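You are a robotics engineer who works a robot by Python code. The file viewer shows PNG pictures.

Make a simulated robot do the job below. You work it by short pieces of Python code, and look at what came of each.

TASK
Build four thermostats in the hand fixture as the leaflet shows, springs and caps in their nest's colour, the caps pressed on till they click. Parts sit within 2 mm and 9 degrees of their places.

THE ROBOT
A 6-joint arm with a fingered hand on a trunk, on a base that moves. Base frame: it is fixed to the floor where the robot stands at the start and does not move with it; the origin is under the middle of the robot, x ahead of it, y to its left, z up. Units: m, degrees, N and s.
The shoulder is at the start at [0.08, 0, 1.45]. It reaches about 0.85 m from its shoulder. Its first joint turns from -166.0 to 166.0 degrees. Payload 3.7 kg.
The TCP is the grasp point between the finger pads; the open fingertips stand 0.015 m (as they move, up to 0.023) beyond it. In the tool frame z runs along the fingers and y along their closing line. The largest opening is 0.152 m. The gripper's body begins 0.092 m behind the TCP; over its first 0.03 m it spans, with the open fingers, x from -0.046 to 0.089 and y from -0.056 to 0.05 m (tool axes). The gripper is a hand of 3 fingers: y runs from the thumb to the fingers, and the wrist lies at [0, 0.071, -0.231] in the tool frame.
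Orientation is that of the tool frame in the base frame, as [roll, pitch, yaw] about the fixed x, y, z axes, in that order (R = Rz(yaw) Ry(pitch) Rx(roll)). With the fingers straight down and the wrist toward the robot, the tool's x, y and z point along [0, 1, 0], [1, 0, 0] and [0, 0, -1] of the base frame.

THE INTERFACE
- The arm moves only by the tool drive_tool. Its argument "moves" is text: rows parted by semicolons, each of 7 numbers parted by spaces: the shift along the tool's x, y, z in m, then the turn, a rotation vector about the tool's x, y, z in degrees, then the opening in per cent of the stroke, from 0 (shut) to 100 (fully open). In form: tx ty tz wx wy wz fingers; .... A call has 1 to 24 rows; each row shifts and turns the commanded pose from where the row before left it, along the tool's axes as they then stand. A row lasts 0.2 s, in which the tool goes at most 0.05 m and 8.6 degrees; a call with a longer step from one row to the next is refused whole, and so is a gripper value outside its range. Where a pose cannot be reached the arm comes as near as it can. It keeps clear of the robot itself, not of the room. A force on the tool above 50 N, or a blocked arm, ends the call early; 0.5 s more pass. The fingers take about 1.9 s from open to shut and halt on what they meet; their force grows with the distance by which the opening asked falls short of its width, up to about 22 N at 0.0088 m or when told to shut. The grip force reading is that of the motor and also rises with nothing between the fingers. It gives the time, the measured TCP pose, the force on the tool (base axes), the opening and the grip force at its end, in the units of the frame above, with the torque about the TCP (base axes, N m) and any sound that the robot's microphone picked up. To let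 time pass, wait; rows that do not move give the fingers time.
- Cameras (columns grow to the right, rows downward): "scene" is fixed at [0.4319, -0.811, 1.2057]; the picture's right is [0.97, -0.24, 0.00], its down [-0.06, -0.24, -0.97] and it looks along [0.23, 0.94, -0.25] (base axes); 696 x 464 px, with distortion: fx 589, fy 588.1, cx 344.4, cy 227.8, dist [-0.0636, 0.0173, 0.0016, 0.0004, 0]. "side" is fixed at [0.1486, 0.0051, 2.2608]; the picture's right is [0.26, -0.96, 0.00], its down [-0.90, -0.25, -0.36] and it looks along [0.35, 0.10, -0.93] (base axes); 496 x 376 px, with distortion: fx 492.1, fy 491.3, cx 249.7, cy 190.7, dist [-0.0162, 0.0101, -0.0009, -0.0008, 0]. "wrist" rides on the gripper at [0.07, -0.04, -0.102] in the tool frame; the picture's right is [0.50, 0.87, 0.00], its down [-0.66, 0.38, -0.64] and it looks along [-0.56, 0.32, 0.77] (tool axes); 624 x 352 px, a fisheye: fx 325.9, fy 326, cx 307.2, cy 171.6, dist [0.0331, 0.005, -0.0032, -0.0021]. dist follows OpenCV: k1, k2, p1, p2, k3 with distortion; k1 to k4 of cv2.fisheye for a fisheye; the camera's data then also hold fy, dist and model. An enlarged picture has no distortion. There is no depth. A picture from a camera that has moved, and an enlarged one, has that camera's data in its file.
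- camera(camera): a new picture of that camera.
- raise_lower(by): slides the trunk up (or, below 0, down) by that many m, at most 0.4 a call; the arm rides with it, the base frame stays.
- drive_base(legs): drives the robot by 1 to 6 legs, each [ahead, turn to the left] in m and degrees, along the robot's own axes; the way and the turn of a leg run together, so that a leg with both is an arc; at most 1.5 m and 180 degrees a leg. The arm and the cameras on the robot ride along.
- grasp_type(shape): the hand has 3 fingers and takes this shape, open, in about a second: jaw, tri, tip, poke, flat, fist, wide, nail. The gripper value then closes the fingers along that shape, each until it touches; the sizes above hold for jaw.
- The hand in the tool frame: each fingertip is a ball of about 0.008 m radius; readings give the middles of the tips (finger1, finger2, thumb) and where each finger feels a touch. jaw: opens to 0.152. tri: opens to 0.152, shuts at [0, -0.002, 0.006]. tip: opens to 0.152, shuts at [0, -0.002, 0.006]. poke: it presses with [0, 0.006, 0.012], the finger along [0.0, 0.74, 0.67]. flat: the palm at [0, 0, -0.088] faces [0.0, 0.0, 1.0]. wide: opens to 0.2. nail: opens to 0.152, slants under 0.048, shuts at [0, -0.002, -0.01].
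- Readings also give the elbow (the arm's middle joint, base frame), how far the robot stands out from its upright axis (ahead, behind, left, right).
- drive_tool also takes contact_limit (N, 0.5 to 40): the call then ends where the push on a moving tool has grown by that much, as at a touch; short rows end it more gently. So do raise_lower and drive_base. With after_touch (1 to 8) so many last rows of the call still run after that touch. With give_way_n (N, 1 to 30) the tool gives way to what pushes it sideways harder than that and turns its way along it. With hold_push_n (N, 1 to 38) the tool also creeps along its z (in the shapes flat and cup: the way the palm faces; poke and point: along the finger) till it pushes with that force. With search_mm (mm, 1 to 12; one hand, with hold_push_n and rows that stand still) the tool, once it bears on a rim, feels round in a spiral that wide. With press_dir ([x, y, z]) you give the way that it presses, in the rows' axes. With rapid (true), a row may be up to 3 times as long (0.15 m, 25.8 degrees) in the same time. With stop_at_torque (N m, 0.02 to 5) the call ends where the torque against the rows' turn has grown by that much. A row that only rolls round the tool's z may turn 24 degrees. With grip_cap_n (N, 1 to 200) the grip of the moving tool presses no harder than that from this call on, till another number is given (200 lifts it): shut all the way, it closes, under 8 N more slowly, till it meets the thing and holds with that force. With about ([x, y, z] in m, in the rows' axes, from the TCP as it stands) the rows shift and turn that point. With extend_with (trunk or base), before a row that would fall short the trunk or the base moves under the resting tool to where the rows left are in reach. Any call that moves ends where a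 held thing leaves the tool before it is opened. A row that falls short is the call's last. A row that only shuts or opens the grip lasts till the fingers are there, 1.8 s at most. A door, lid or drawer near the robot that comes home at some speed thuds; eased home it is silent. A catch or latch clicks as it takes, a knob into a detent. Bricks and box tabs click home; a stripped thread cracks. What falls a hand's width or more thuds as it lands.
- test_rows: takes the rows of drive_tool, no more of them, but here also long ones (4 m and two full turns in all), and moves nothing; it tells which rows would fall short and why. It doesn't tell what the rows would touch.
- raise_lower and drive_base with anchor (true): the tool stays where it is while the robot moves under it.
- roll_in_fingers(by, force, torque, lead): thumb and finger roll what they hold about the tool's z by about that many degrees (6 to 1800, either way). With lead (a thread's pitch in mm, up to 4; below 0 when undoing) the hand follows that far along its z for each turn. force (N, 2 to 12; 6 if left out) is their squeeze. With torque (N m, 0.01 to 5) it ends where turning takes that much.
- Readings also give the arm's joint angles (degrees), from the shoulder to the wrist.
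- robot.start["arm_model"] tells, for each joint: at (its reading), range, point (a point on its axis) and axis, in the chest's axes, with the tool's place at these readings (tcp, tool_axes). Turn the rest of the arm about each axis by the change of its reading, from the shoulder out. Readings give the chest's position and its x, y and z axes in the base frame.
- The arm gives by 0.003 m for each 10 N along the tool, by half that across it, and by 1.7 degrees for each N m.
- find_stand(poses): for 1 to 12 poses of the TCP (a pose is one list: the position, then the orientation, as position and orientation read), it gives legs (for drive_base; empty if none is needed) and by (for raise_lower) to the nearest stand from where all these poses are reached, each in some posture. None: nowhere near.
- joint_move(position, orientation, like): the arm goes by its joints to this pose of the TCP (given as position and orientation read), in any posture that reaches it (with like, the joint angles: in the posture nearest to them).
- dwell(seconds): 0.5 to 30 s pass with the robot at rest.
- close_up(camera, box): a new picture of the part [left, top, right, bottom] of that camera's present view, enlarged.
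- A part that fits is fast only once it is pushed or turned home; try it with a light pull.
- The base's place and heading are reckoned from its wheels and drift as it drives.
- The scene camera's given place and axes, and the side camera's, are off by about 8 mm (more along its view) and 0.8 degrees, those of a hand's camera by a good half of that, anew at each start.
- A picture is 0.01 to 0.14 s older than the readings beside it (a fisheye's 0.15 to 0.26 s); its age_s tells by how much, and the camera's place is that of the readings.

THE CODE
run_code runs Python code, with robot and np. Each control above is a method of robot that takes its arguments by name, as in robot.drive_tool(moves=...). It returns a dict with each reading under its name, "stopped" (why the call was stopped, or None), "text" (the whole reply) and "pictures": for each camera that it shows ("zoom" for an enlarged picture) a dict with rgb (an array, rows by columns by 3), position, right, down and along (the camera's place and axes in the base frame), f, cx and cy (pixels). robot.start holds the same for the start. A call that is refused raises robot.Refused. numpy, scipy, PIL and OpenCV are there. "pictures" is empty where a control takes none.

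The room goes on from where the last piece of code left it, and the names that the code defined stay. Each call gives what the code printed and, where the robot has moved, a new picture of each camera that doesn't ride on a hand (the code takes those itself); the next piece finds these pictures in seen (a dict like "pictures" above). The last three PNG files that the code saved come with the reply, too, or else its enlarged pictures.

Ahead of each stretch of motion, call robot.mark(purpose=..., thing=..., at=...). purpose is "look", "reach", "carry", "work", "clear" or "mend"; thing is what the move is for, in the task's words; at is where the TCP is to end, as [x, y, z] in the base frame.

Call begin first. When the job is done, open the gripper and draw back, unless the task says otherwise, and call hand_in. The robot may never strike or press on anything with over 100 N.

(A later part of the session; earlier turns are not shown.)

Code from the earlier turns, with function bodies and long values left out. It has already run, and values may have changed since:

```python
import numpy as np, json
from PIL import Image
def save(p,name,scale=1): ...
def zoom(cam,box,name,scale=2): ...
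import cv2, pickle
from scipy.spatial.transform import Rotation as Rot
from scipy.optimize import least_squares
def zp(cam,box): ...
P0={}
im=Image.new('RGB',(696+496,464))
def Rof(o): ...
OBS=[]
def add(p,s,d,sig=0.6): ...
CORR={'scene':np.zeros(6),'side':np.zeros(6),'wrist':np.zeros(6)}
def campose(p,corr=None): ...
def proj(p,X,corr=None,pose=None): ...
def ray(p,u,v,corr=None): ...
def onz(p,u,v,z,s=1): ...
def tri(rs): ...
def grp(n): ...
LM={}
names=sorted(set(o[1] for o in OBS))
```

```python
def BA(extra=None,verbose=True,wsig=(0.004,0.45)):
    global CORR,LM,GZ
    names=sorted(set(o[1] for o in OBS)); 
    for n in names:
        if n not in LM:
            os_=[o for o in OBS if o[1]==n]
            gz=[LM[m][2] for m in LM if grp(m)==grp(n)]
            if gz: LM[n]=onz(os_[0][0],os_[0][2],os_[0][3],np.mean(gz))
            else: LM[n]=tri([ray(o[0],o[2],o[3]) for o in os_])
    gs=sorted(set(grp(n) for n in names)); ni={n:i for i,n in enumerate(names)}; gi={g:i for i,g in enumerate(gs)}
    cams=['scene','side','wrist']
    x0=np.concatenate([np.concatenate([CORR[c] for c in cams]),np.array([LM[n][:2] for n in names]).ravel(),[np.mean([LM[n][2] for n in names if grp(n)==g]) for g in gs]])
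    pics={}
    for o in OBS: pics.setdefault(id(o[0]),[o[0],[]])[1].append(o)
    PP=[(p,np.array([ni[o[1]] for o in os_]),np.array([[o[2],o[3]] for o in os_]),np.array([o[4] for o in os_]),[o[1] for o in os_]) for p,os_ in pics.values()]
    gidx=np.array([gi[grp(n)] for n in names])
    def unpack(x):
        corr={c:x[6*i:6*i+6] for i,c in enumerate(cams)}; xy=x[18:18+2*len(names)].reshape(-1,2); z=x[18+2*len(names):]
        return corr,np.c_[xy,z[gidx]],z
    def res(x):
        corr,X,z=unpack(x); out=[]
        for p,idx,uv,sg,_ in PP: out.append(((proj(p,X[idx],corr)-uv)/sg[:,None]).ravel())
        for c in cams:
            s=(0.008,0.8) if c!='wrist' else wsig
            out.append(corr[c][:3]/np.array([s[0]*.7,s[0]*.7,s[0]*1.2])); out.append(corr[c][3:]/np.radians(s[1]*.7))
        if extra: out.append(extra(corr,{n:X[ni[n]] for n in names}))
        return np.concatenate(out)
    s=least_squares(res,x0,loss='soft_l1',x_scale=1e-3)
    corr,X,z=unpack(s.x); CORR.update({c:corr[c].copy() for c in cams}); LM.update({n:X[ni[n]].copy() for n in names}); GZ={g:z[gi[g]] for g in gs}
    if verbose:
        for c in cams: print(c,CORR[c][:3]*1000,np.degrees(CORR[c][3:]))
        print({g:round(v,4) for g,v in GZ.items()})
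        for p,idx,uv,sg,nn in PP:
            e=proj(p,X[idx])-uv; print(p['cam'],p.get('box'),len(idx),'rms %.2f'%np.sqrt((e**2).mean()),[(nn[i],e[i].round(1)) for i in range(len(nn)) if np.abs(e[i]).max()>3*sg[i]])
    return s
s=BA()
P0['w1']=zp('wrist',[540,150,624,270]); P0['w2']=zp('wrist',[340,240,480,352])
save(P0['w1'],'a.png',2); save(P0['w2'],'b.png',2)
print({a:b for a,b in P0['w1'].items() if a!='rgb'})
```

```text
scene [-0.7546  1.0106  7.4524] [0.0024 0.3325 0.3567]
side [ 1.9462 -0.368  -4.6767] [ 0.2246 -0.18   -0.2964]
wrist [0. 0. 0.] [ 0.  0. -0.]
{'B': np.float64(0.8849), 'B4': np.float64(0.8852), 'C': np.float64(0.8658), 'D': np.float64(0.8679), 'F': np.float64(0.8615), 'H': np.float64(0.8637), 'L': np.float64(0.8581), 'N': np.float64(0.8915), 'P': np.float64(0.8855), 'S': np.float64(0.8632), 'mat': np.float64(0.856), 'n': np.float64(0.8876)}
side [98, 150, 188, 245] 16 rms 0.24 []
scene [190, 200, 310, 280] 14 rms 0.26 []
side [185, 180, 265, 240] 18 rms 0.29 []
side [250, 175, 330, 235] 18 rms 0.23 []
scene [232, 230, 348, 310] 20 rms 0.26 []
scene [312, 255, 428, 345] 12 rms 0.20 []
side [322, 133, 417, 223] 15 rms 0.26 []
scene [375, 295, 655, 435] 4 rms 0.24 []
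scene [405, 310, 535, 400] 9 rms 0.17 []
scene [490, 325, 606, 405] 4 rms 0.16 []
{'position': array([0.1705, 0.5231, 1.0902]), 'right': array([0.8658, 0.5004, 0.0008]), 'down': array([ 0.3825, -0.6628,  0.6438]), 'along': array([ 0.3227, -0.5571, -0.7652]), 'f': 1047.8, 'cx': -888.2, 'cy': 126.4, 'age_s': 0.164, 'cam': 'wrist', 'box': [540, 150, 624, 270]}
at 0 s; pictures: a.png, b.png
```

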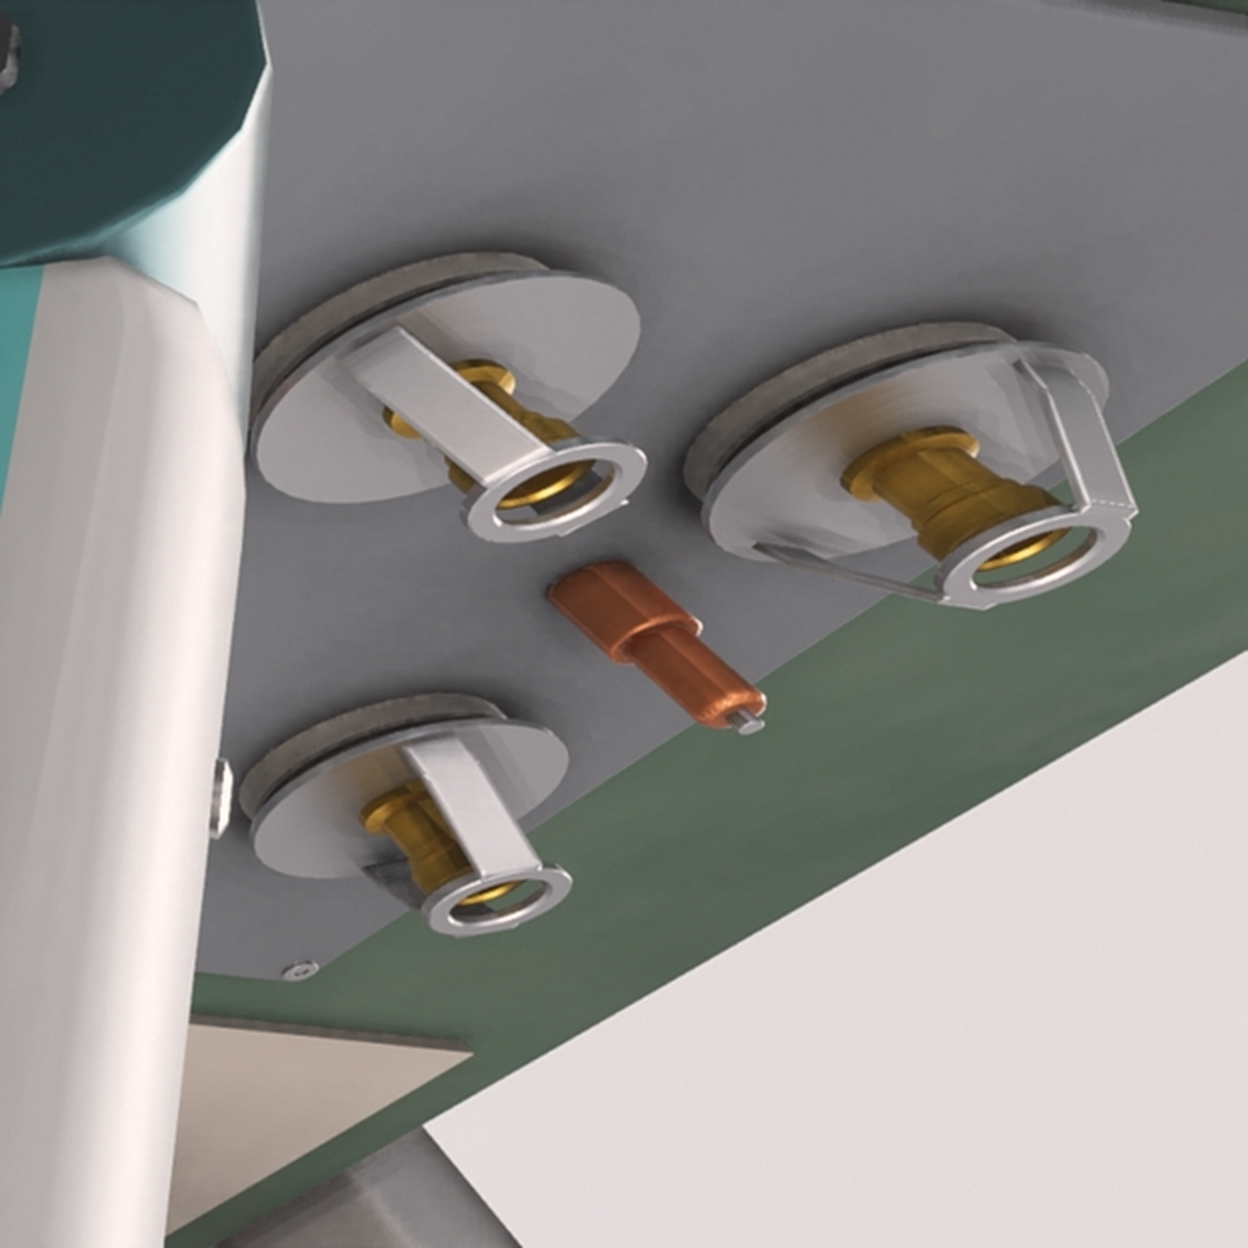

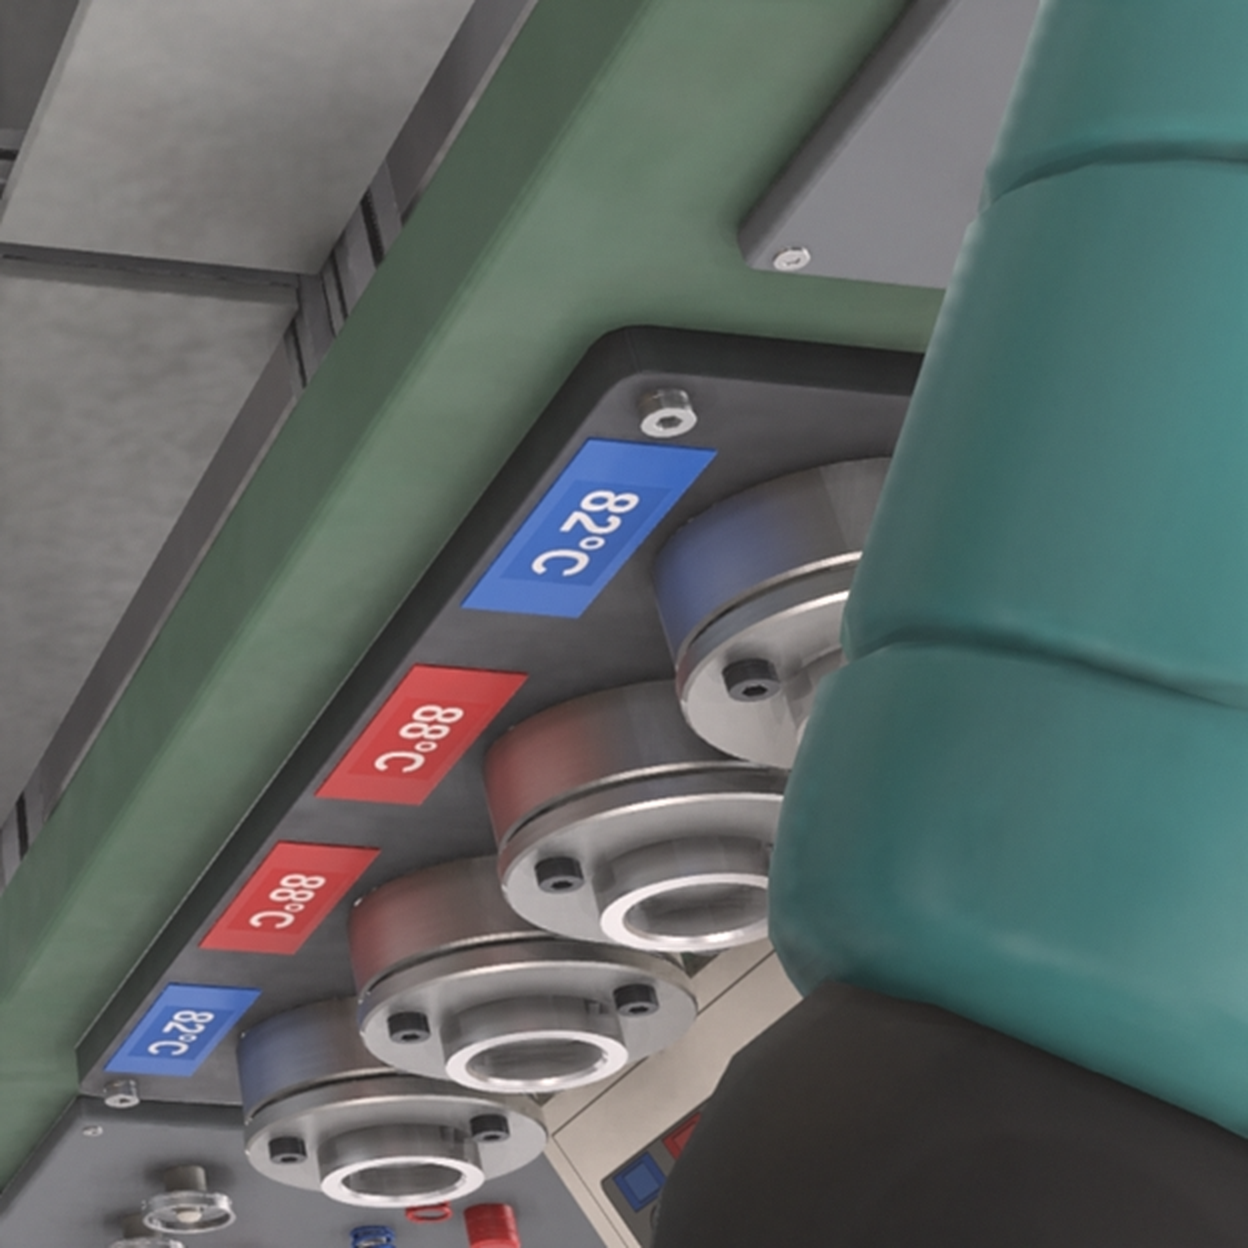

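```python
add(P0['w1'],2,dict(B3=(556,490),B1=(1037,556),B2=(499,901),Pd=(750,726),mLfr=(301,971)),1.0)
add(P0['w2'],2,dict(mLnr=(792,259),FLn=(668,421),L1nl=(588,438),L1fl=(718,450),L1fr=(579,618),L1nr=(461,608),L2nl=(415,664),L2fl=(528,674),L2fr=(421,805),L2nr=(315,797),L3nl=(283,842),L3fl=(381,849),L3fr=(293,954),L3nr=(199,948),L4nl=(169,984),L4fl=(262,989),L4fr=(189,1076),L4nr=(104,1072),n1a=(753,688),n2a=(561,882),n3a=(409,1033),n3c=(638,1006),n4a=(288,1156),n4c=(491,1134),N3=(537,1060),N4=(402,1181),FRn=(121,1100)),0.8)
s=BA()
for n in ['N1','N2','N3','N4','B1','B2','B3','B4','Pa','Pb','Pc','Pd','D1','D4','S1','S4','CB1','CB2','CR1','CR2']: print(n,LM[n])
def size(p,s,n,px):  # width px in the displayed picture -> m
    C,Rm=campose(p); q=(LM[n]-C)@Rm; 
    return px/s/p['f']*q[2]/np.sqrt(1+(q[0]/q[2])**2)
def zat(p,s,n,u,v): # height on the vertical through landmark n
    C,d=ray(p,(u+.5)/s-.5,(v+.5)/s-.5); t=(LM[n][:2]-C[:2])@d[:2]/(d[:2]@d[:2]); return C[2]+t*d[2]
p=P0['cL']
print('flange',size(p,2,'B4',1002-746),'ring',size(p,2,'B4',927-818),'spigot',size(p,2,'B4',964-787),'cup',size(p,2,'B4',911-832))
print('piston',size(p,2,'Pc',733-668),size(p,2,'Pc',719-672),size(p,2,'Pc',703-686))
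print('pist z',[zat(p,2,'Pc',695,v) for v in (304,316,393,452)])
print('body z',[zat(p,2,'B4',873,v) for v in (361,385,473,512)])
p=P0['cR1']
print('disc',size(p,2,'D3',971-714),'hole',size(p,2,'D3',884-800),'pin',size(p,2,'D3',877-805),'cap',size(p,2,'CR2',1047-912),'spring',size(p,2,'S3',1339-1217))
print('disc z',[zat(p,2,'D3',841,v) for v in (573,575,598,668)])
print('cap z',[zat(p,2,'CR2',980,v) for v in (435,510)],'spring',[zat(p,2,'S3',1278,v) for v in (428,481)])
p=P0['sF1']; print('nest',size(p,3,'N2',1168-893),size(p,3,'N2',1131-929),size(p,3,'N2',1285-776))
p=P0['sL']; print('body',size(p,3,'B4',1071-885),'ring',size(p,3,'B4',1005-926),size(p,3,'B4',993-937))
```

```text
scene [-1.523   0.7409  4.4201] [-0.0067  0.5163  0.4256]
side [ 6.3112 -1.2618  0.2049] [ 0.1593 -0.0304 -0.1158]
wrist [ 0.049  -0.375  -1.6564] [-0.3938 -0.0897 -0.2703]
{'B': np.float64(0.8875), 'B4': np.float64(0.8878), 'C': np.float64(0.8685), 'D': np.float64(0.8706), 'F': np.float64(0.8642), 'H': np.float64(0.8664), 'L': np.float64(0.8609), 'N': np.float64(0.8939), 'P': np.float64(0.8881), 'S': np.float64(0.8659), 'mat': np.float64(0.8589), 'n': np.float64(0.8901)}
side [98, 150, 188, 245] 16 rms 0.27 []
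scene [190, 200, 310, 280] 14 rms 0.29 []
side [185, 180, 265, 240] 18 rms 0.25 []
side [250, 175, 330, 235] 18 rms 0.26 []
scene [232, 230, 348, 310] 20 rms 0.31 []
scene [312, 255, 428, 345] 12 rms 0.26 []
side [322, 133, 417, 223] 15 rms 0.26 []
scene [375, 295, 655, 435] 4 rms 0.24 []
scene [405, 310, 535, 400] 9 rms 0.17 []
scene [490, 325, 606, 405] 4 rms 0.15 []
wrist [540, 150, 624, 270] 5 rms 0.33 []
wrist [340, 240, 480, 352] 27 rms 0.55 []
N1 [0.587  0.246  0.8939]
N2 [0.6204 0.1569 0.8939]
N3 [0.6536 0.0678 0.8939]
N4 [ 0.6869 -0.0214  0.8939]
B1 [0.637  0.5296 0.8875]
B2 [0.6686 0.4449 0.8875]
B3 [0.562  0.5015 0.8875]
B4 [0.5704 0.3864 0.8878]
Pa [0.4503 0.4947 0.8881]
Pb [0.5058 0.4396 0.8881]
Pc [0.5432 0.4367 0.8881]
Pd [0.6467 0.49   0.8881]
D1 [ 0.7138 -0.1471  0.8706]
D4 [ 0.7664 -0.2876  0.8706]
S1 [ 0.7887 -0.1191  0.8659]
S4 [ 0.8415 -0.2597  0.8659]
CB1 [ 0.9022 -0.217   0.8685]
CB2 [ 0.8009 -0.2755  0.8685]
CR1 [ 0.824  -0.1284  0.8685]
CR2 [ 0.7843 -0.2096  0.8685]
flange 0.04643315240359442 ring 0.01977036567184294 spigot 0.0321041717790477 cup 0.014328980624546718
piston 0.012129688238701279 0.008770697649522463 0.0031723800008911034
pist z [np.float64(0.8879641504887813), np.float64(0.8856257257856455), np.float64(0.870570729265285), np.float64(0.8589761014469173)]
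body z [np.float64(0.8877465848240489), np.float64(0.8832039418400917), np.float64(0.8664767278630616), np.float64(0.8590277236372273)]
disc 0.029262351213115965 hole 0.009564348256427007 pin 0.00819801279122315 cap 0.016136511362907884 spring 0.014530207245263032
disc z [np.float64(0.8705525267412642), np.float64(0.870296434624252), np.float64(0.8673481411119959), np.float64(0.8583383133406635)]
cap z [np.float64(0.8684300237612923), np.float64(0.8583351392356977)] spring [np.float64(0.8657756383430573), np.float64(0.8586038375928714)]
nest 0.043688799744966623 0.032091409267211844 0.0808639966188655
body 0.04608080199718148 ring 0.019571953536437293 0.013873789848613781
at 0 s; pictures: none, as the robot has not moved
```

```python
AM=robot.start['arm_model']
q0=np.array(AM['at']); JP=np.array(AM['point']); JA=np.array(AM['axis']); JR=np.array(AM['range']); T0=np.array(AM['tcp']); R0=np.array(AM['tool_axes']).T
act=[0,1,3,4,5,6]
def fk(q):
    Rm=np.eye(3); t=np.zeros(3); pts=[]
    for i in act:
        pts.append(Rm@JP[i]+t)
        Ri=Rot.from_rotvec(JA[i]/np.linalg.norm(JA[i])*np.radians(q[i]-q0[i])).as_matrix()
        t=Rm@(JP[i]-Ri@JP[i])+t; Rm=Rm@Ri
    return Rm@T0+t,Rm@R0,pts
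def ik(p,Rt,qs):
    def f(x):
        q=np.zeros(7); q[act]=x; a,b,_=fk(q); return np.r_[a-p,0.2*Rot.from_matrix(b@Rt.T).as_rotvec()]
    s=least_squares(f,np.clip(np.array(qs)[act],JR[act,0]+.01,JR[act,1]-.01),bounds=(JR[act,0],JR[act,1]),x_scale=50); q=np.zeros(7); q[act]=s.x; return q,np.linalg.norm(s.fun)
def Rdown(yaw): return Rof([180,0,yaw])
bd=LM['N1'][:2]-LM['N4'][:2]; V=np.r_[bd/np.linalg.norm(bd),0]; U=np.array([V[1],-V[0],0]); BA_=np.degrees(np.arctan2(U[1],U[0])); print('bench angle',BA_)
def uv(p): return np.array([p@U,p@V,p[2]])
for n in ['N1','N2','N3','N4','B1','B2','B3','B4','Pa','Pb','Pc','Pd','H1','H2','D1','D2','D3','D4','S1','S2','S3','S4','CB1','CB2','CR1','CR2','mLnl','mRnr']: print(n,uv(LM[n]))
ps=dict(robot.start['pictures']['side'],cam='side'); pc=dict(robot.start['pictures']['scene'],cam='scene')
for nm,a,b in [('leaf TL',(174,101.5),(360,120.5)),('leaf TR',(328,90.5),(524.5,136)),('leaf BR',(323,178.5),(447,316))]:
    print(nm,uv(tri([ray(ps,*a),ray(pc,*b)])))
print('front edge',uv(onz(ps,57,258,0.85)),uv(onz(ps,458,224,0.85)))
print('legs',uv(onz(ps,132,288,0)),uv(onz(ps,376,270,0)),uv(onz(ps,400,307,0)))
p1=zp('scene',[150,250,450,464]); save(p1,'a.png',1.5)
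save(zp('wrist',[260,230,340,310]),'b.png',1.2); save(zp('scene',[20,170,60,205]),'c.png',1)
```

```text
bench angle 20.483557781876193
N1 [0.636  0.025  0.8939]
N2 [ 0.6361 -0.0701  0.8939]
N3 [ 0.6359 -0.1652  0.8939]
N4 [ 0.636  -0.2604  0.8939]
B1 [0.782  0.2732 0.8875]
B2 [0.782  0.1828 0.8875]
B3 [0.702  0.2731 0.8875]
B4 [0.6695 0.1623 0.8878]
Pa [0.595  0.3058 0.8881]
Pb [0.6277 0.2348 0.8881]
Pc [0.6616 0.219  0.8881]
Pd [0.7773 0.2327 0.8881]
H1 [0.6169 0.3028 0.8664]
H2 [0.6167 0.2529 0.8664]
D1 [ 0.6172 -0.3876  0.8706]
D2 [ 0.6173 -0.4376  0.8706]
D3 [ 0.6172 -0.4877  0.8706]
D4 [ 0.6174 -0.5376  0.8706]
S1 [ 0.6972 -0.3876  0.8659]
S2 [ 0.6972 -0.4376  0.8659]
S3 [ 0.6972 -0.4877  0.8659]
S4 [ 0.6974 -0.5377  0.8659]
CB1 [ 0.7692 -0.519   0.8685]
CB2 [ 0.6538 -0.5383  0.8685]
CR1 [ 0.727  -0.4086  0.8685]
CR2 [ 0.6614 -0.4708  0.8685]
mLnl [0.5777 0.3375 0.8589]
mRnr [ 0.5782 -0.5718  0.8589]
leaf TL [0.8633 0.0878 1.1132]
leaf TR [ 0.8619 -0.3315  1.1144]
leaf BR [ 0.7096 -0.3322  0.8579]
front edge [0.5306 0.4778 0.85  ] [ 0.5291 -0.7181  0.85  ]
legs [0.5931 0.4474 0.    ] [ 0.5766 -0.6826  0.    ] [ 0.399  -0.7607  0.    ]
at 0 s; pictures: a.png, b.png, c.png
```

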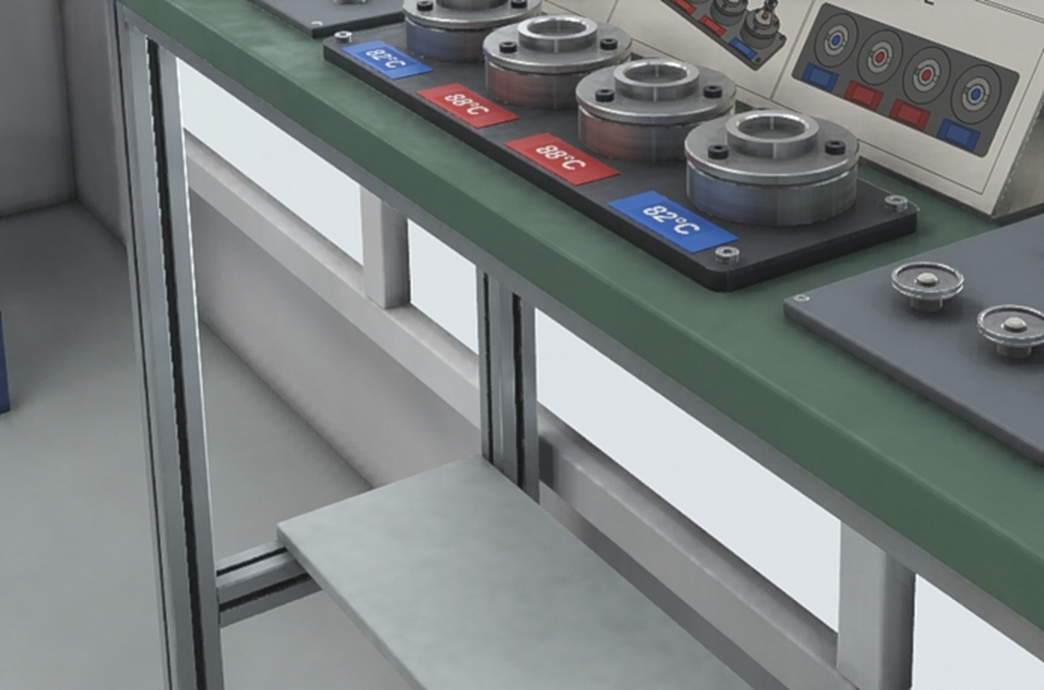

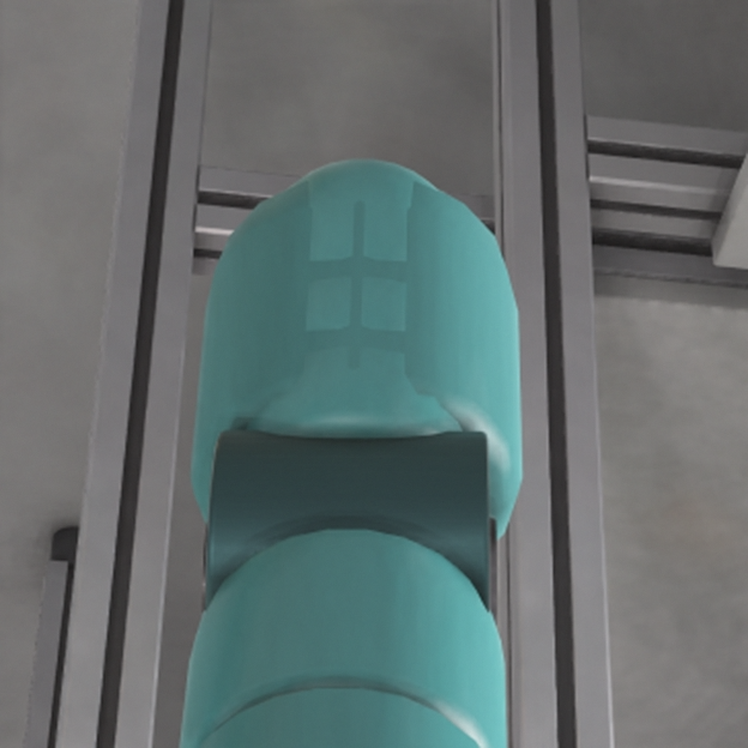

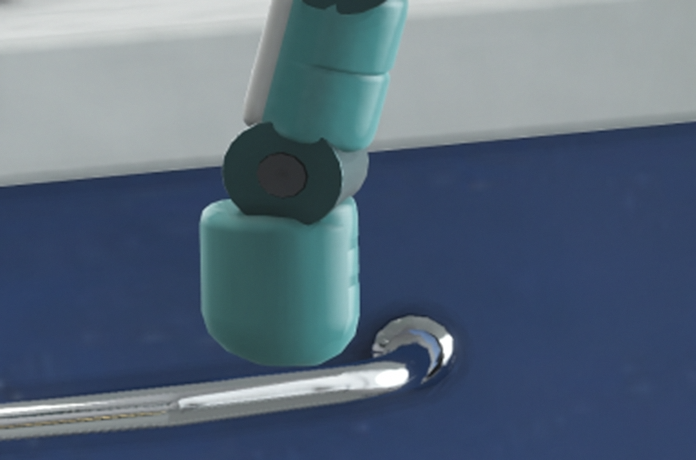

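```python
print('base rim',[onz(ps,u,v,0.3) for u,v in [(205,363),(248,352),(290,374)]])
def yawrange(pt,base,zc,step=15):
    out=''
    Rb=Rot.from_euler('z',base[2],degrees=True).as_matrix()
    p=Rb.T@(pt-np.array([base[0],base[1],zc]))
    az=np.degrees(np.arctan2(p[1],p[0]-0.08))
    for dy in range(-165,181,step):
        yaw=-69.5+dy
        rel=((yaw-base[2]-(az-90)+180)%360)-180
        best=None
        for seed in ([-az,45,0,45,0,-50,0],[-az,45,0,45,np.sign(rel)*-35,-80,np.sign(rel)*-40],[-az,45,0,45,np.sign(rel)*35,-80,np.sign(rel)*40]):
            q,e=ik(p,Rb.T@Rdown(yaw),seed)
            if e<1e-4 and q[5]<0: best=q;break
        out+= '.' if best is None else ('o' if (best[3]>15 and -108<best[5]<-15) else '-')
        if dy==0: out=out[:-1]+'['+out[-1]+']'; qq=best
    return out,(None if qq is None else qq[act].round(0))
import time; t=time.time()
for base,zc in [((0.27,0,0),1.35),((0.27,0,0),1.25)]:
    print(base,zc)
    for n,z in [('B1',0.872),('Pa',0.885),('N1',0.9),('N3',0.98),('D4',0.872),('CB1',0.872)]:
        print(n,*yawrange(np.r_[LM[n][:2],z],base,zc))
print(time.time()-t)
```

```text
base rim [array([0.1733, 0.1795, 0.3   ]), array([0.2547, 0.0338, 0.3   ]), array([ 0.2204, -0.1389,  0.3   ])]
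(0.27, 0, 0) 1.35
B1 ...........[o]oo.oo....... [ -66.   55.   25.  -34.  -55. -120.]
Pa -.....--ooo[o]ooo.oooooo-- [ -86.   32.   74.  -36.  -87. -119.]
N1 ........-oo[o]o.oooo-..... [ -52.    2.  123.  -20.  -89. -154.]
N3 ........--.[.]--.......... None
D4 ooooooo.ooo[o]ooooo......o [ 42.  31.  72.  35. -83. 120.]
CB1 .....ooo.oo[o]............ [ 26.  50.  35.  33. -60. 123.]
(0.27, 0, 0) 1.25
B1 .........oo[o]oo.oooo..... [ -66.   52.   54.  -28.  -77. -135.]
Pa .........-o[o]ooo.oooo-... [ -86.   37.   87.  -37. -102. -129.]
N1 ..........-[-]..--........ [ -52.   13.  135.  -21. -112. -163.]
N3 ...........[.]............ None
D4 ..-oooo.ooo[o]o-.......... [ 42.  36.  86.  35. -99. 131.]
CB1 ...ooooo.oo[o]oo.......... [ 26.  50.  58.  29. -79. 135.]
37.490355491638184
at 0 s; pictures: none, as the robot has not moved
```

```python
def rv(a,deg):
    a=a/np.linalg.norm(a); t=np.radians(deg); K=np.array([[0,-a[2],a[1]],[a[2],0,-a[0]],[-a[1],a[0],0]]); return np.eye(3)+np.sin(t)*K+(1-np.cos(t))*K@K
SH=JP[1]; EL=JP[3]; WR=JP[5]; L1=np.linalg.norm(EL-SH); L2=np.linalg.norm(WR-EL)
wt=R0.T@(WR-T0)
el0=np.degrees(np.arctan2((EL-SH)[2],np.linalg.norm((EL-SH)[:2]))); fl0=np.degrees(np.arctan2((WR-EL)[2],np.linalg.norm((WR-EL)[:2])))
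def sang(a,u,v):
    u=u-a*(a@u); v=v-a*(a@v); return np.degrees(np.arctan2(a@np.cross(u,v),u@v))
JAn=np.array([a/(np.linalg.norm(a)+1e-12) for a in JA])
def ikf(p,Rt):
    w=p+Rt@wt-SH; d=np.linalg.norm(w)
    if d>L1+L2: return None
    az=np.degrees(np.arctan2(w[1],w[0])); e=np.degrees(np.arctan2(w[2],np.hypot(w[0],w[1])))
    a=np.degrees(np.arccos((L1*L1+d*d-L2*L2)/(2*L1*d))); b=np.degrees(np.arccos((L2*L2+d*d-L1*L1)/(2*L2*d)))
    q=np.zeros(7); q[0]=-az; q[1]=q0[1]+(e-a-el0); q[3]=q0[3]+((a+b)-(fl0-el0))
    R3=rv(JA[0],q[0]-q0[0])@rv(JA[1],q[1]-q0[1]+q[3]-q0[3]); M=R3.T@Rt@R0.T
    h=M@JAn[6]; q[5]=-np.degrees(np.arccos(np.clip(h@JAn[4],-1,1)))
    h1=rv(JA[5],q[5]-q0[5])@JAn[6]; d5=sang(JAn[4],h1,h); q[4]=(q0[4]+d5+180)%360-180
    M7=(rv(JA[4],d5)@rv(JA[5],q[5]-q0[5])).T@M; q[6]=(q0[6]+sang(JAn[6],JAn[5],M7@JAn[5])+180)%360-180
    return q
print(ikf(T0,R0),q0)
def ikw(pt,Rt,base,zc):
    Rb=Rot.from_euler('z',base[2],degrees=True).as_matrix()
    return ikf(Rb.T@(pt-np.array([base[0],base[1],zc])),Rb.T@Rt)
def okq(q,m=4): return q is not None and 12<q[3]<147-m and q[5]>-115+m and q[5]<-12 and 0<q[6]<172-m and -66+m<q[1]
def yr(pt,base,zc):
    ys=[y for y in range(-150,180,5) if okq(ikw(pt,Rdown(y),base,zc))]
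    return (min(ys),max(ys)) if ys else None
L=[('B1',0.872),('B2',0.872),('B3',0.872),('B4',0.872),('Pa',0.885),('N1',0.9),('N1',0.99),('N2',0.99),('N3',0.9),('N3',0.99),('N4',0.99),('D1',0.872),('D4',0.872),('CB1',0.872)]
print([l[0] for l in L])
for base in [(0.27,0,0),(0.24,0,0),(0.21,0,0),(0.25,-0.03,0)]:
  for zc in (1.45,1.40,1.35,1.3):
    print(base,zc,[yr(np.r_[LM[n][:2],z],base,zc) for n,z in L])
```

```text
[ -66.0551   36.84      0.       65.24     40.2307 -114.5358   79.2642] [ -66.05   36.84    0.     65.24   40.23 -114.54   79.26]
['B1', 'B2', 'B3', 'B4', 'Pa', 'N1', 'N1', 'N2', 'N3', 'N3', 'N4', 'D1', 'D4', 'CB1']
(0.27, 0, 0) 1.45 [None, (-25, 5), (-15, 20), (-20, 105), (0, 75), (-35, 55), (-30, 30), (-45, 10), (-65, 15), (-65, -10), (-80, -20), (-100, 5), (-115, -50), None]
(0.27, 0, 0) 1.4 [None, (-25, 35), (-10, 50), (-20, 85), (0, 100), (-30, 40), (-30, 15), (-45, -5), (-65, 5), (-60, -25), (-80, -35), (-100, -15), (-115, -20), (-100, -90)]
(0.27, 0, 0) 1.35 [(-20, 15), (-25, 55), (-10, 70), (-15, 65), (0, 125), (-30, 25), (-25, -15), (-40, -40), (-65, -10), (-60, -55), (-75, -65), (-100, -30), (-110, 5), (-100, -60)]
(0.27, 0, 0) 1.3 [(-15, 30), (-20, 70), (-10, 85), (-15, 50), (5, 80), (-30, 10), None, None, (-60, -30), None, None, (-95, -40), (-110, -30), (-100, -45)]
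(0.24, 0, 0) 1.45 [None, (-30, -25), (-15, 5), (-20, 85), (-5, 65), (-35, 55), (-35, 30), (-50, 10), (-65, 20), (-65, -5), (-80, -20), (-100, 35), (-115, -65), None]
(0.24, 0, 0) 1.4 [None, (-30, 15), (-15, 35), (-20, 130), (-5, 90), (-35, 40), (-30, 15), (-45, -5), (-65, 5), (-65, -20), (-75, -35), (-100, -5), (-110, -40), None]
(0.24, 0, 0) 1.35 [(-20, -10), (-25, 35), (-15, 55), (-20, 65), (0, 115), (-35, 25), (-30, -10), (-45, -30), (-65, -10), (-60, -50), (-75, -55), (-95, -20), (-110, -20), (-100, -95)]
(0.24, 0, 0) 1.3 [(-20, 15), (-25, 55), (-15, 70), (-20, 50), (0, 80), (-30, 10), None, None, (-60, -25), None, None, (-95, -35), (-110, 0), (-100, -65)]
(0.21, 0, 0) 1.45 [None, None, None, (-25, 65), (-10, 55), (-40, 55), (-35, 30), (-50, 10), (-70, 20), (-65, -5), (-80, -15), (-100, 20), (-110, -90), None]
(0.21, 0, 0) 1.4 [None, (-30, -5), (-20, 20), (-25, 95), (-5, 80), (-40, 40), (-35, 15), (-50, -5), (-65, 5), (-65, -20), (-75, -25), (-95, 5), (-110, -60), None]
(0.21, 0, 0) 1.35 [None, (-30, 20), (-15, 40), (-25, 70), (-5, 100), (-35, 25), (-30, -5), (-45, -25), (-65, -5), (-60, -40), (-75, -45), (-95, -15), (-110, -40), None]
(0.21, 0, 0) 1.3 [(-20, -5), (-30, 35), (-15, 60), (-20, 50), (-5, 80), (-35, 10), None, None, (-65, -20), None, None, (-95, -30), (-110, -25), None]
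(0.25, -0.03, 0) 1.45 [None, None, None, (-20, 65), (-5, 45), (-30, 60), (-30, 35), (-45, 15), (-60, 25), (-60, 0), (-75, -15), (-95, 15), (-110, -45), None]
(0.25, -0.03, 0) 1.4 [None, (-25, 0), (-15, 15), (-20, 100), (0, 70), (-30, 45), (-25, 20), (-40, 0), (-60, 10), (-55, -15), (-75, -30), (-95, -5), (-110, -20), None]
(0.25, -0.03, 0) 1.35 [None, (-25, 25), (-10, 40), (-15, 75), (0, 90), (-30, 30), (-25, 0), (-40, -25), (-60, -5), (-55, -45), (-70, -55), (-95, -20), (-110, 5), (-95, -65)]
(0.25, -0.03, 0) 1.3 [(-20, -10), (-25, 40), (-10, 55), (-15, 60), (0, 105), (-25, 15), None, None, (-55, -20), None, None, (-90, -35), (-105, -25), (-95, -45)]
at 0 s; pictures: none, as the robot has not moved
```

```python
L=[('B1',0.872),('B2',0.872),('B3',0.872),('B4',0.872),('Pa',0.885),('Pd',0.885),('N1',0.9),('N1',0.98),('N2',0.9),('N2',0.98),('N3',0.9),('N3',0.98),('N4',0.9),('N4',0.98),('D1',0.872),('D4',0.872),('S4',0.872),('CB1',0.872)]
for base in [(0.28,0,0),(0.31,0,0),(0.34,0,0)]:
  for zc in (1.48,1.45,1.42,1.39,1.34):
    print(base[0],zc,' '.join('%s%s'%(n,str(yr(np.r_[LM[n][:2],z],base,zc)).replace(' ','')) for n,z in L))
for nm,n in zip('abcd',['B1','B2','B3','B4']):
    c=proj(ps,LM[n]-[0,0,0.012]); P0['s'+n]=zp('side',[c[0]-16,c[1]-12,c[0]+16,c[1]+12])
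im=Image.new('RGB',(992,750))
for i,n in enumerate(['B1','B2','B3','B4']): im.paste(Image.fromarray(P0['s'+n]['rgb']),(496*(i%2),375*(i//2)))
im.resize((1488,1125),Image.LANCZOS).save('a.png')
```

```text
0.28 1.48 B1None B2(-25,-20) B3(-15,-5) B4(-20,85) Pa(0,60) PdNone N1(-30,65) N1(-30,40) N2(-50,45) N2(-45,20) N3(-65,25) N3(-65,5) N4(-85,10) N4(-80,-10) D1(-105,30) D4(-115,-60) S4None CB1None
0.28 1.45 B1None B2(-25,10) B3(-15,25) B4(-20,110) Pa(0,75) Pd(-20,-5) N1(-30,55) N1(-30,30) N2(-50,35) N2(-45,15) N3(-65,15) N3(-65,-5) N4(-85,0) N4(-80,-20) D1(-100,5) D4(-115,-40) S4(-110,-80) CB1None
0.28 1.42 B1None B2(-25,30) B3(-10,45) B4(-15,95) Pa(0,90) Pd(-20,15) N1(-30,45) N1(-30,25) N2(-45,25) N2(-45,5) N3(-65,10) N3(-65,-15) N4(-80,-5) N4(-80,-30) D1(-100,-10) D4(-115,-25) S4(-110,-60) CB1(-105,-95)
0.28 1.39 B1(-20,-5) B2(-25,45) B3(-10,55) B4(-15,80) Pa(0,105) Pd(-20,30) N1(-30,35) N1(-25,15) N2(-45,20) N2(-45,-5) N3(-65,0) N3(-60,-25) N4(-80,-15) N4(-80,-40) D1(-100,-20) D4(-115,-10) S4(-105,-45) CB1(-100,-70)
0.28 1.34 B1(-15,25) B2(-20,65) B3(-10,75) B4(-15,60) Pa(5,95) Pd(-20,50) N1(-30,25) N1(-25,-15) N2(-45,5) N2(-40,-40) N3(-65,-15) N3None N4(-80,-30) N4(-75,-65) D1(-100,-35) D4(-110,-15) S4(-105,-25) CB1(-100,-50)
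0.31 1.48 B1None B2(-25,10) B3(-10,15) B4(-15,105) Pa(5,65) Pd(-20,-15) N1(-30,65) N1(-25,40) N2(-45,45) N2(-45,20) N3(-65,25) N3(-65,0) N4(-85,10) N4(-80,-15) D1(-105,10) D4(-120,-45) S4(-110,-75) CB1None
0.31 1.45 B1None B2(-20,30) B3(-10,40) B4(-15,150) Pa(5,85) Pd(-20,15) N1(-30,55) N1(-25,35) N2(-45,35) N2(-45,15) N3(-65,15) N3(-65,-5) N4(-85,0) N4(-80,-25) D1(-105,-5) D4(-115,-25) S4(-110,-55) CB1(-105,-85)
0.31 1.42 B1(-15,-10) B2(-20,45) B3(-10,55) B4(-15,90) Pa(5,100) Pd(-15,35) N1(-25,45) N1(-25,25) N2(-45,25) N2(-40,5) N3(-65,5) N3(-60,-15) N4(-80,-10) N4(-80,-30) D1(-105,-15) D4(-115,-5) S4(-110,-40) CB1(-105,-60)
0.31 1.39 B1(-15,15) B2(-20,60) B3(-10,70) B4(-15,75) Pa(5,115) Pd(-15,45) N1(-25,40) N1(-25,15) N2(-45,20) N2(-40,-5) N3(-65,0) N3(-60,-25) N4(-80,-15) N4(-80,-45) D1(-100,-25) D4(-115,20) S4(-110,-25) CB1(-100,-45)
0.31 1.34 B1(-15,40) B2(-20,80) B3(-5,90) B4(-10,60) Pa(5,95) Pd(-15,65) N1(-25,25) N1(-20,-15) N2(-40,5) N2None N3(-60,-15) N3None N4(-80,-30) N4None D1(-100,-40) D4(-115,-30) S4(-105,-5) CB1(-100,-25)
0.34 1.48 B1None B2(-20,25) B3(-5,30) B4(-10,125) Pa(5,70) Pd(-15,10) N1(-25,70) N1(-20,45) N2(-40,45) N2(-40,25) N3(-65,25) N3(-65,0) N4(-85,5) N4(-85,-15) D1(-105,0) D4(-120,-25) S4(-110,-55) CB1(-105,-80)
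0.34 1.45 B1None B2(-20,45) B3(-5,50) B4(-10,110) Pa(5,90) Pd(-15,30) N1(-25,60) N1(-20,35) N2(-40,40) N2(-40,15) N3(-65,15) N3(-60,-5) N4(-85,-5) N4(-80,-25) D1(-105,-10) D4(-120,-5) S4(-110,-35) CB1(-105,-55)
0.34 1.42 B1(-15,10) B2(-20,60) B3(-5,65) B4(-10,90) Pa(10,105) Pd(-15,45) N1(-25,50) N1(-20,30) N2(-40,30) N2(-40,5) N3(-65,5) N3(-60,-15) N4(-85,-10) N4(-80,-35) D1(-105,-20) D4(-120,30) S4(-110,-20) CB1(-105,-40)
0.34 1.39 B1(-10,30) B2(-20,75) B3(-5,80) B4(-10,80) Pa(10,120) Pd(-15,60) N1(-20,40) N1(-20,15) N2(-40,20) N2(-15,-5) N3(-60,0) N3(-25,-25) N4(-85,-20) N4(-80,-45) D1(-105,-30) D4(-120,-20) S4(-110,-5) CB1(-105,-25)
0.34 1.34 B1(-10,50) B2(-15,100) B3(-5,100) B4(-10,65) Pa(10,100) Pd(-10,80) N1(-20,30) N1None N2(-40,5) N2None N3(-60,-15) N3None N4(-80,-35) N4None D1(-105,-45) D4(-115,-40) S4(-110,-15) CB1(-100,-5)
at 0 s; pictures: a.png
```

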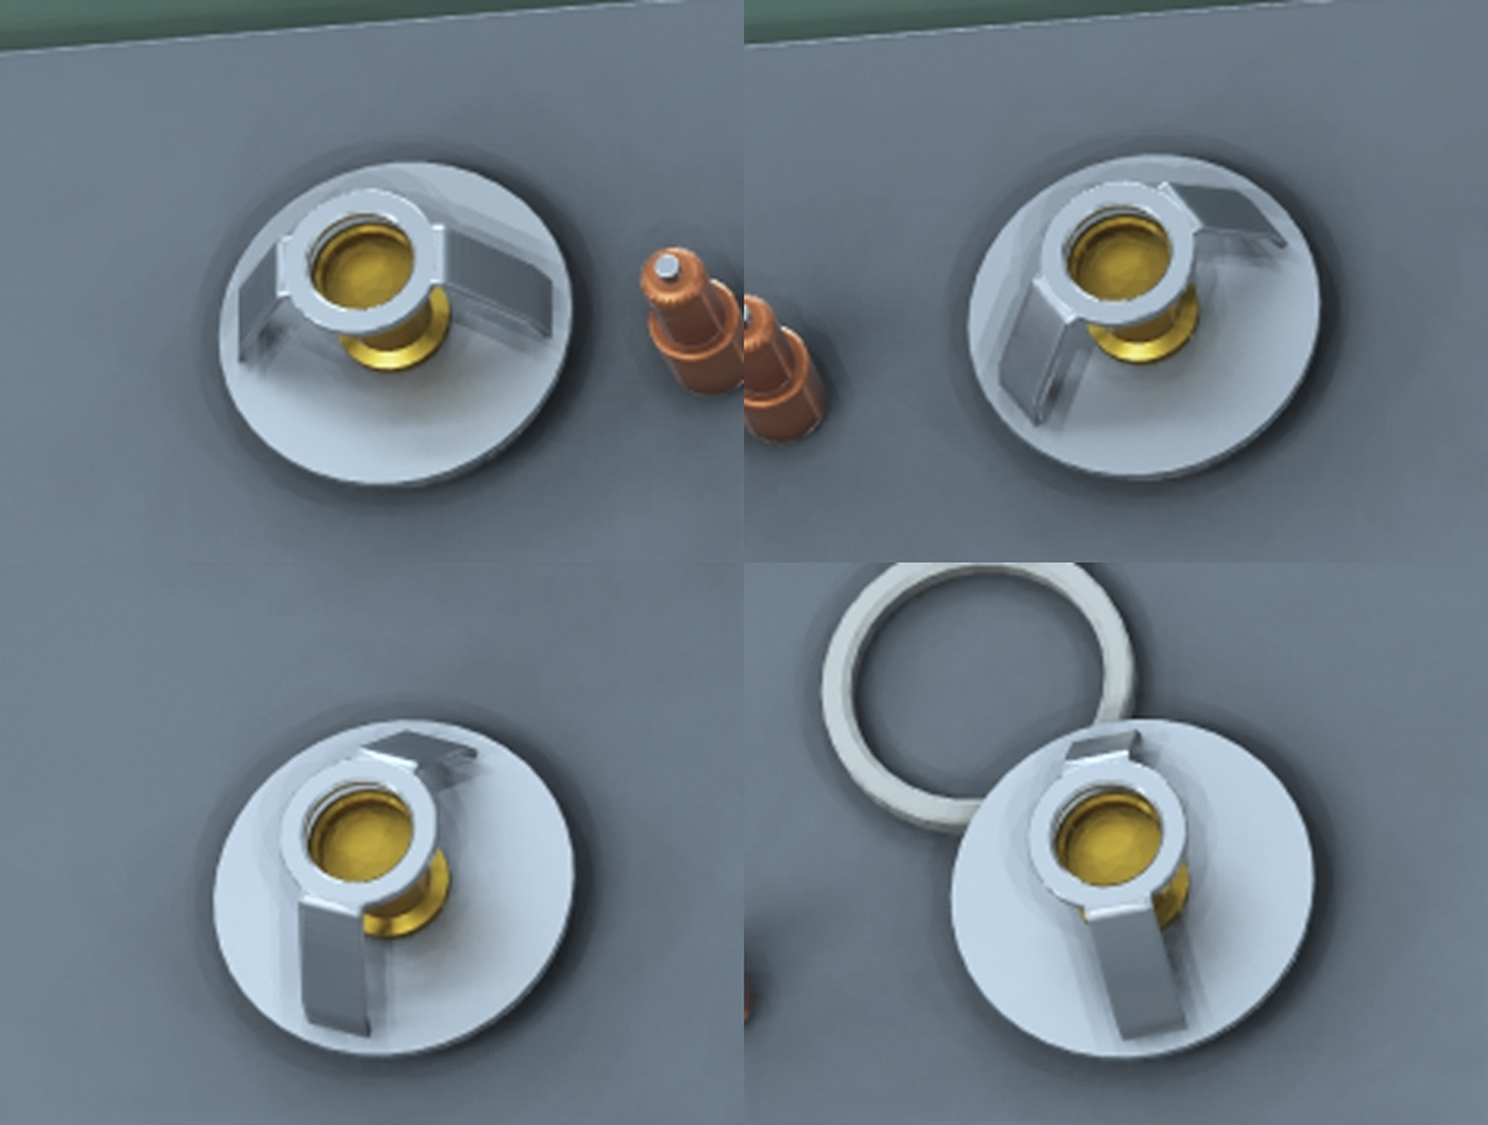

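```python
feet={'B1':((240,325),(552,307)),'B2':((1018-744,404),(1262-744,217)),'B3':((339,1030-562.5),(442,741-562.5)),'B4':((1154-744,1033-562.5),(1108-744,738-562.5))}
SD={}
for n,(a,b) in feet.items():
    A=onz(P0['s'+n],*a,0.8665,1.5); B=onz(P0['s'+n],*b,0.8665,1.5); d=B-A; SD[n]=np.degrees(np.arctan2(d[1],d[0]))%180
    print(n,SD[n],'turn needed',((BA_+90-SD[n]+90)%180)-90,np.linalg.norm(d),((A+B)/2-LM[n])[:2])
pw=dict(robot.start['pictures']['wrist'],cam='wrist')
for z in (0.25,0.3,0.35): print(z,[onz(pw,u,v,z,2)[:2] for u,v in [(318,70),(275,205),(245,40),(495,190),(360,297),(205,45)]])
C,d=ray(pc,225,412); t=(0.45-C@V)/(d@V); print('shelf',uv(C+t*d))
def rowstr(rows): return '; '.join(' '.join('%.5f'%x if i<3 else '%.3f'%x for i,x in enumerate(r)) for r in rows)
def mkrows(p,Rm,wps):
    rows=[]
    for (q,Rq,g) in wps:
        rows.append(list(Rm.T@(np.asarray(q)-p))+list(np.degrees(Rot.from_matrix(Rm.T@Rq).as_rotvec()))+[g]); p=np.asarray(q,float); Rm=Rq
    return rows
st=robot.start; p=np.array(st['position']); Rm=Rof(st['orientation'])
off=np.array([-0.32,0,0.03])
wps=[(np.r_[LM[n][:2],z]+off,Rdown(y),50) for n,z,y in [('B4',0.95,50),('B4',0.872,50),('N1',0.98,0),('N2',0.98,-25),('N3',0.98,-45),('N3',0.9,-45),('N4',0.98,-60),('D1',0.872,-70),('D4',0.872,-80),('CB1',0.872,-85)]]
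print(robot.test_rows(moves=rowstr(mkrows(p,Rm,wps)))['text'])
```

```text
B1 109.04225638216869 turn needed 1.4413013997074984 0.04141366209500215 [0.001  0.0003]
B2 147.07837017985082 turn needed -36.594812397974636 0.04103804943241956 [0.0006 0.0008]
B3 1.8484014584353043 turn needed -71.36484367655913 0.041556149857403406 [0.0002 0.0006]
B4 27.33497252044304 turn needed 83.14858526143314 0.04157543122804674 [0.0003 0.0004]
0.25 [array([-0.0701,  0.1227]), array([-0.075 , -0.1198]), array([-0.189 ,  0.1205]), array([0.2317, 0.0673]), array([ 0.1075, -0.2246]), array([-0.2496,  0.089 ])]
0.3 [array([-0.0558,  0.1466]), array([-0.0604, -0.0815]), array([-0.1677,  0.1445]), array([0.228 , 0.0944]), array([ 0.1112, -0.1801]), array([-0.2246,  0.1149])]
0.35 [array([-0.0416,  0.1704]), array([-0.0459, -0.0432]), array([-0.1463,  0.1685]), array([0.2244, 0.1216]), array([ 0.1149, -0.1356]), array([-0.1997,  0.1408])]
shelf [0.6706 0.45   0.3119]
every row is in reach
fingertips at the last pose, as now bent (base frame): [[0.547, -0.292, 0.895], [0.534, -0.146, 0.895], [0.666, -0.208, 0.896]]
at 0 s; pictures: scene, side
```

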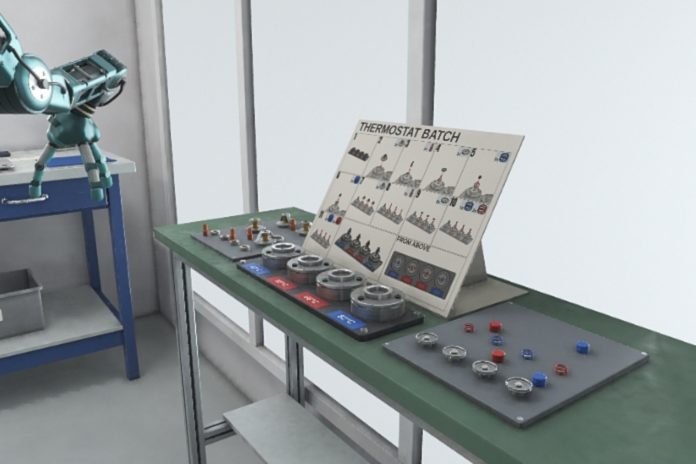

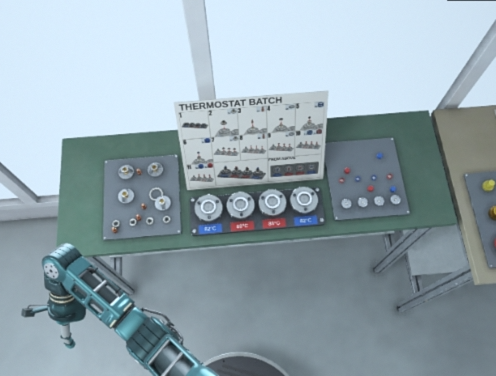

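```python
robot.mark(purpose='reach',thing='thermostat body (first)',at=[0.54,0.45,0.988])
r=robot.drive_base(legs=[[0.33,0]]); print(r['text'])
ST=r
def wrist(name=None,scale=2):
    p=robot.camera(camera='wrist')['pictures']['wrist']; p['cam']='wrist'
    if name: save(p,name,scale)
    return p
W1=wrist('a.png')
```

```text
t: 2.7
position: [0.5504, 0.4553, 0.9878]
orientation: [-179.8, 0.1, 89.9]
contact_force: [0.0, 0.1, -0.5]
wrist_torque: [0.0, 0.03, -0.01]
grip_width: 0.1521
grip_force: 0.1
shape: jaw
fingertips: [[0.0731, 0.0417, 0.0061], [-0.0732, 0.0422, 0.0056], [0.0001, -0.0843, 0.0069]]
joint angles: [-66.0, 36.8, 0.0, 65.2, 40.2, -114.5, 79.3]
elbow: [0.5133, 0.2125, 1.1957]
trunk travel left (down, up): [-0.81, 0.03]
robot x, y, heading: [0.3387, -0.0002, 0.0]
stands out: [0.338, 0.268, 0.549, 0.304]
chest position: [0.3384, 0.0026, 1.4485]
chest axes: [[1.0, -0.0015, -0.0013], [0.0015, 1.0, -0.0002], [0.0013, 0.0002, 1.0]]
at 3 s; pictures: scene, side, a.png
```

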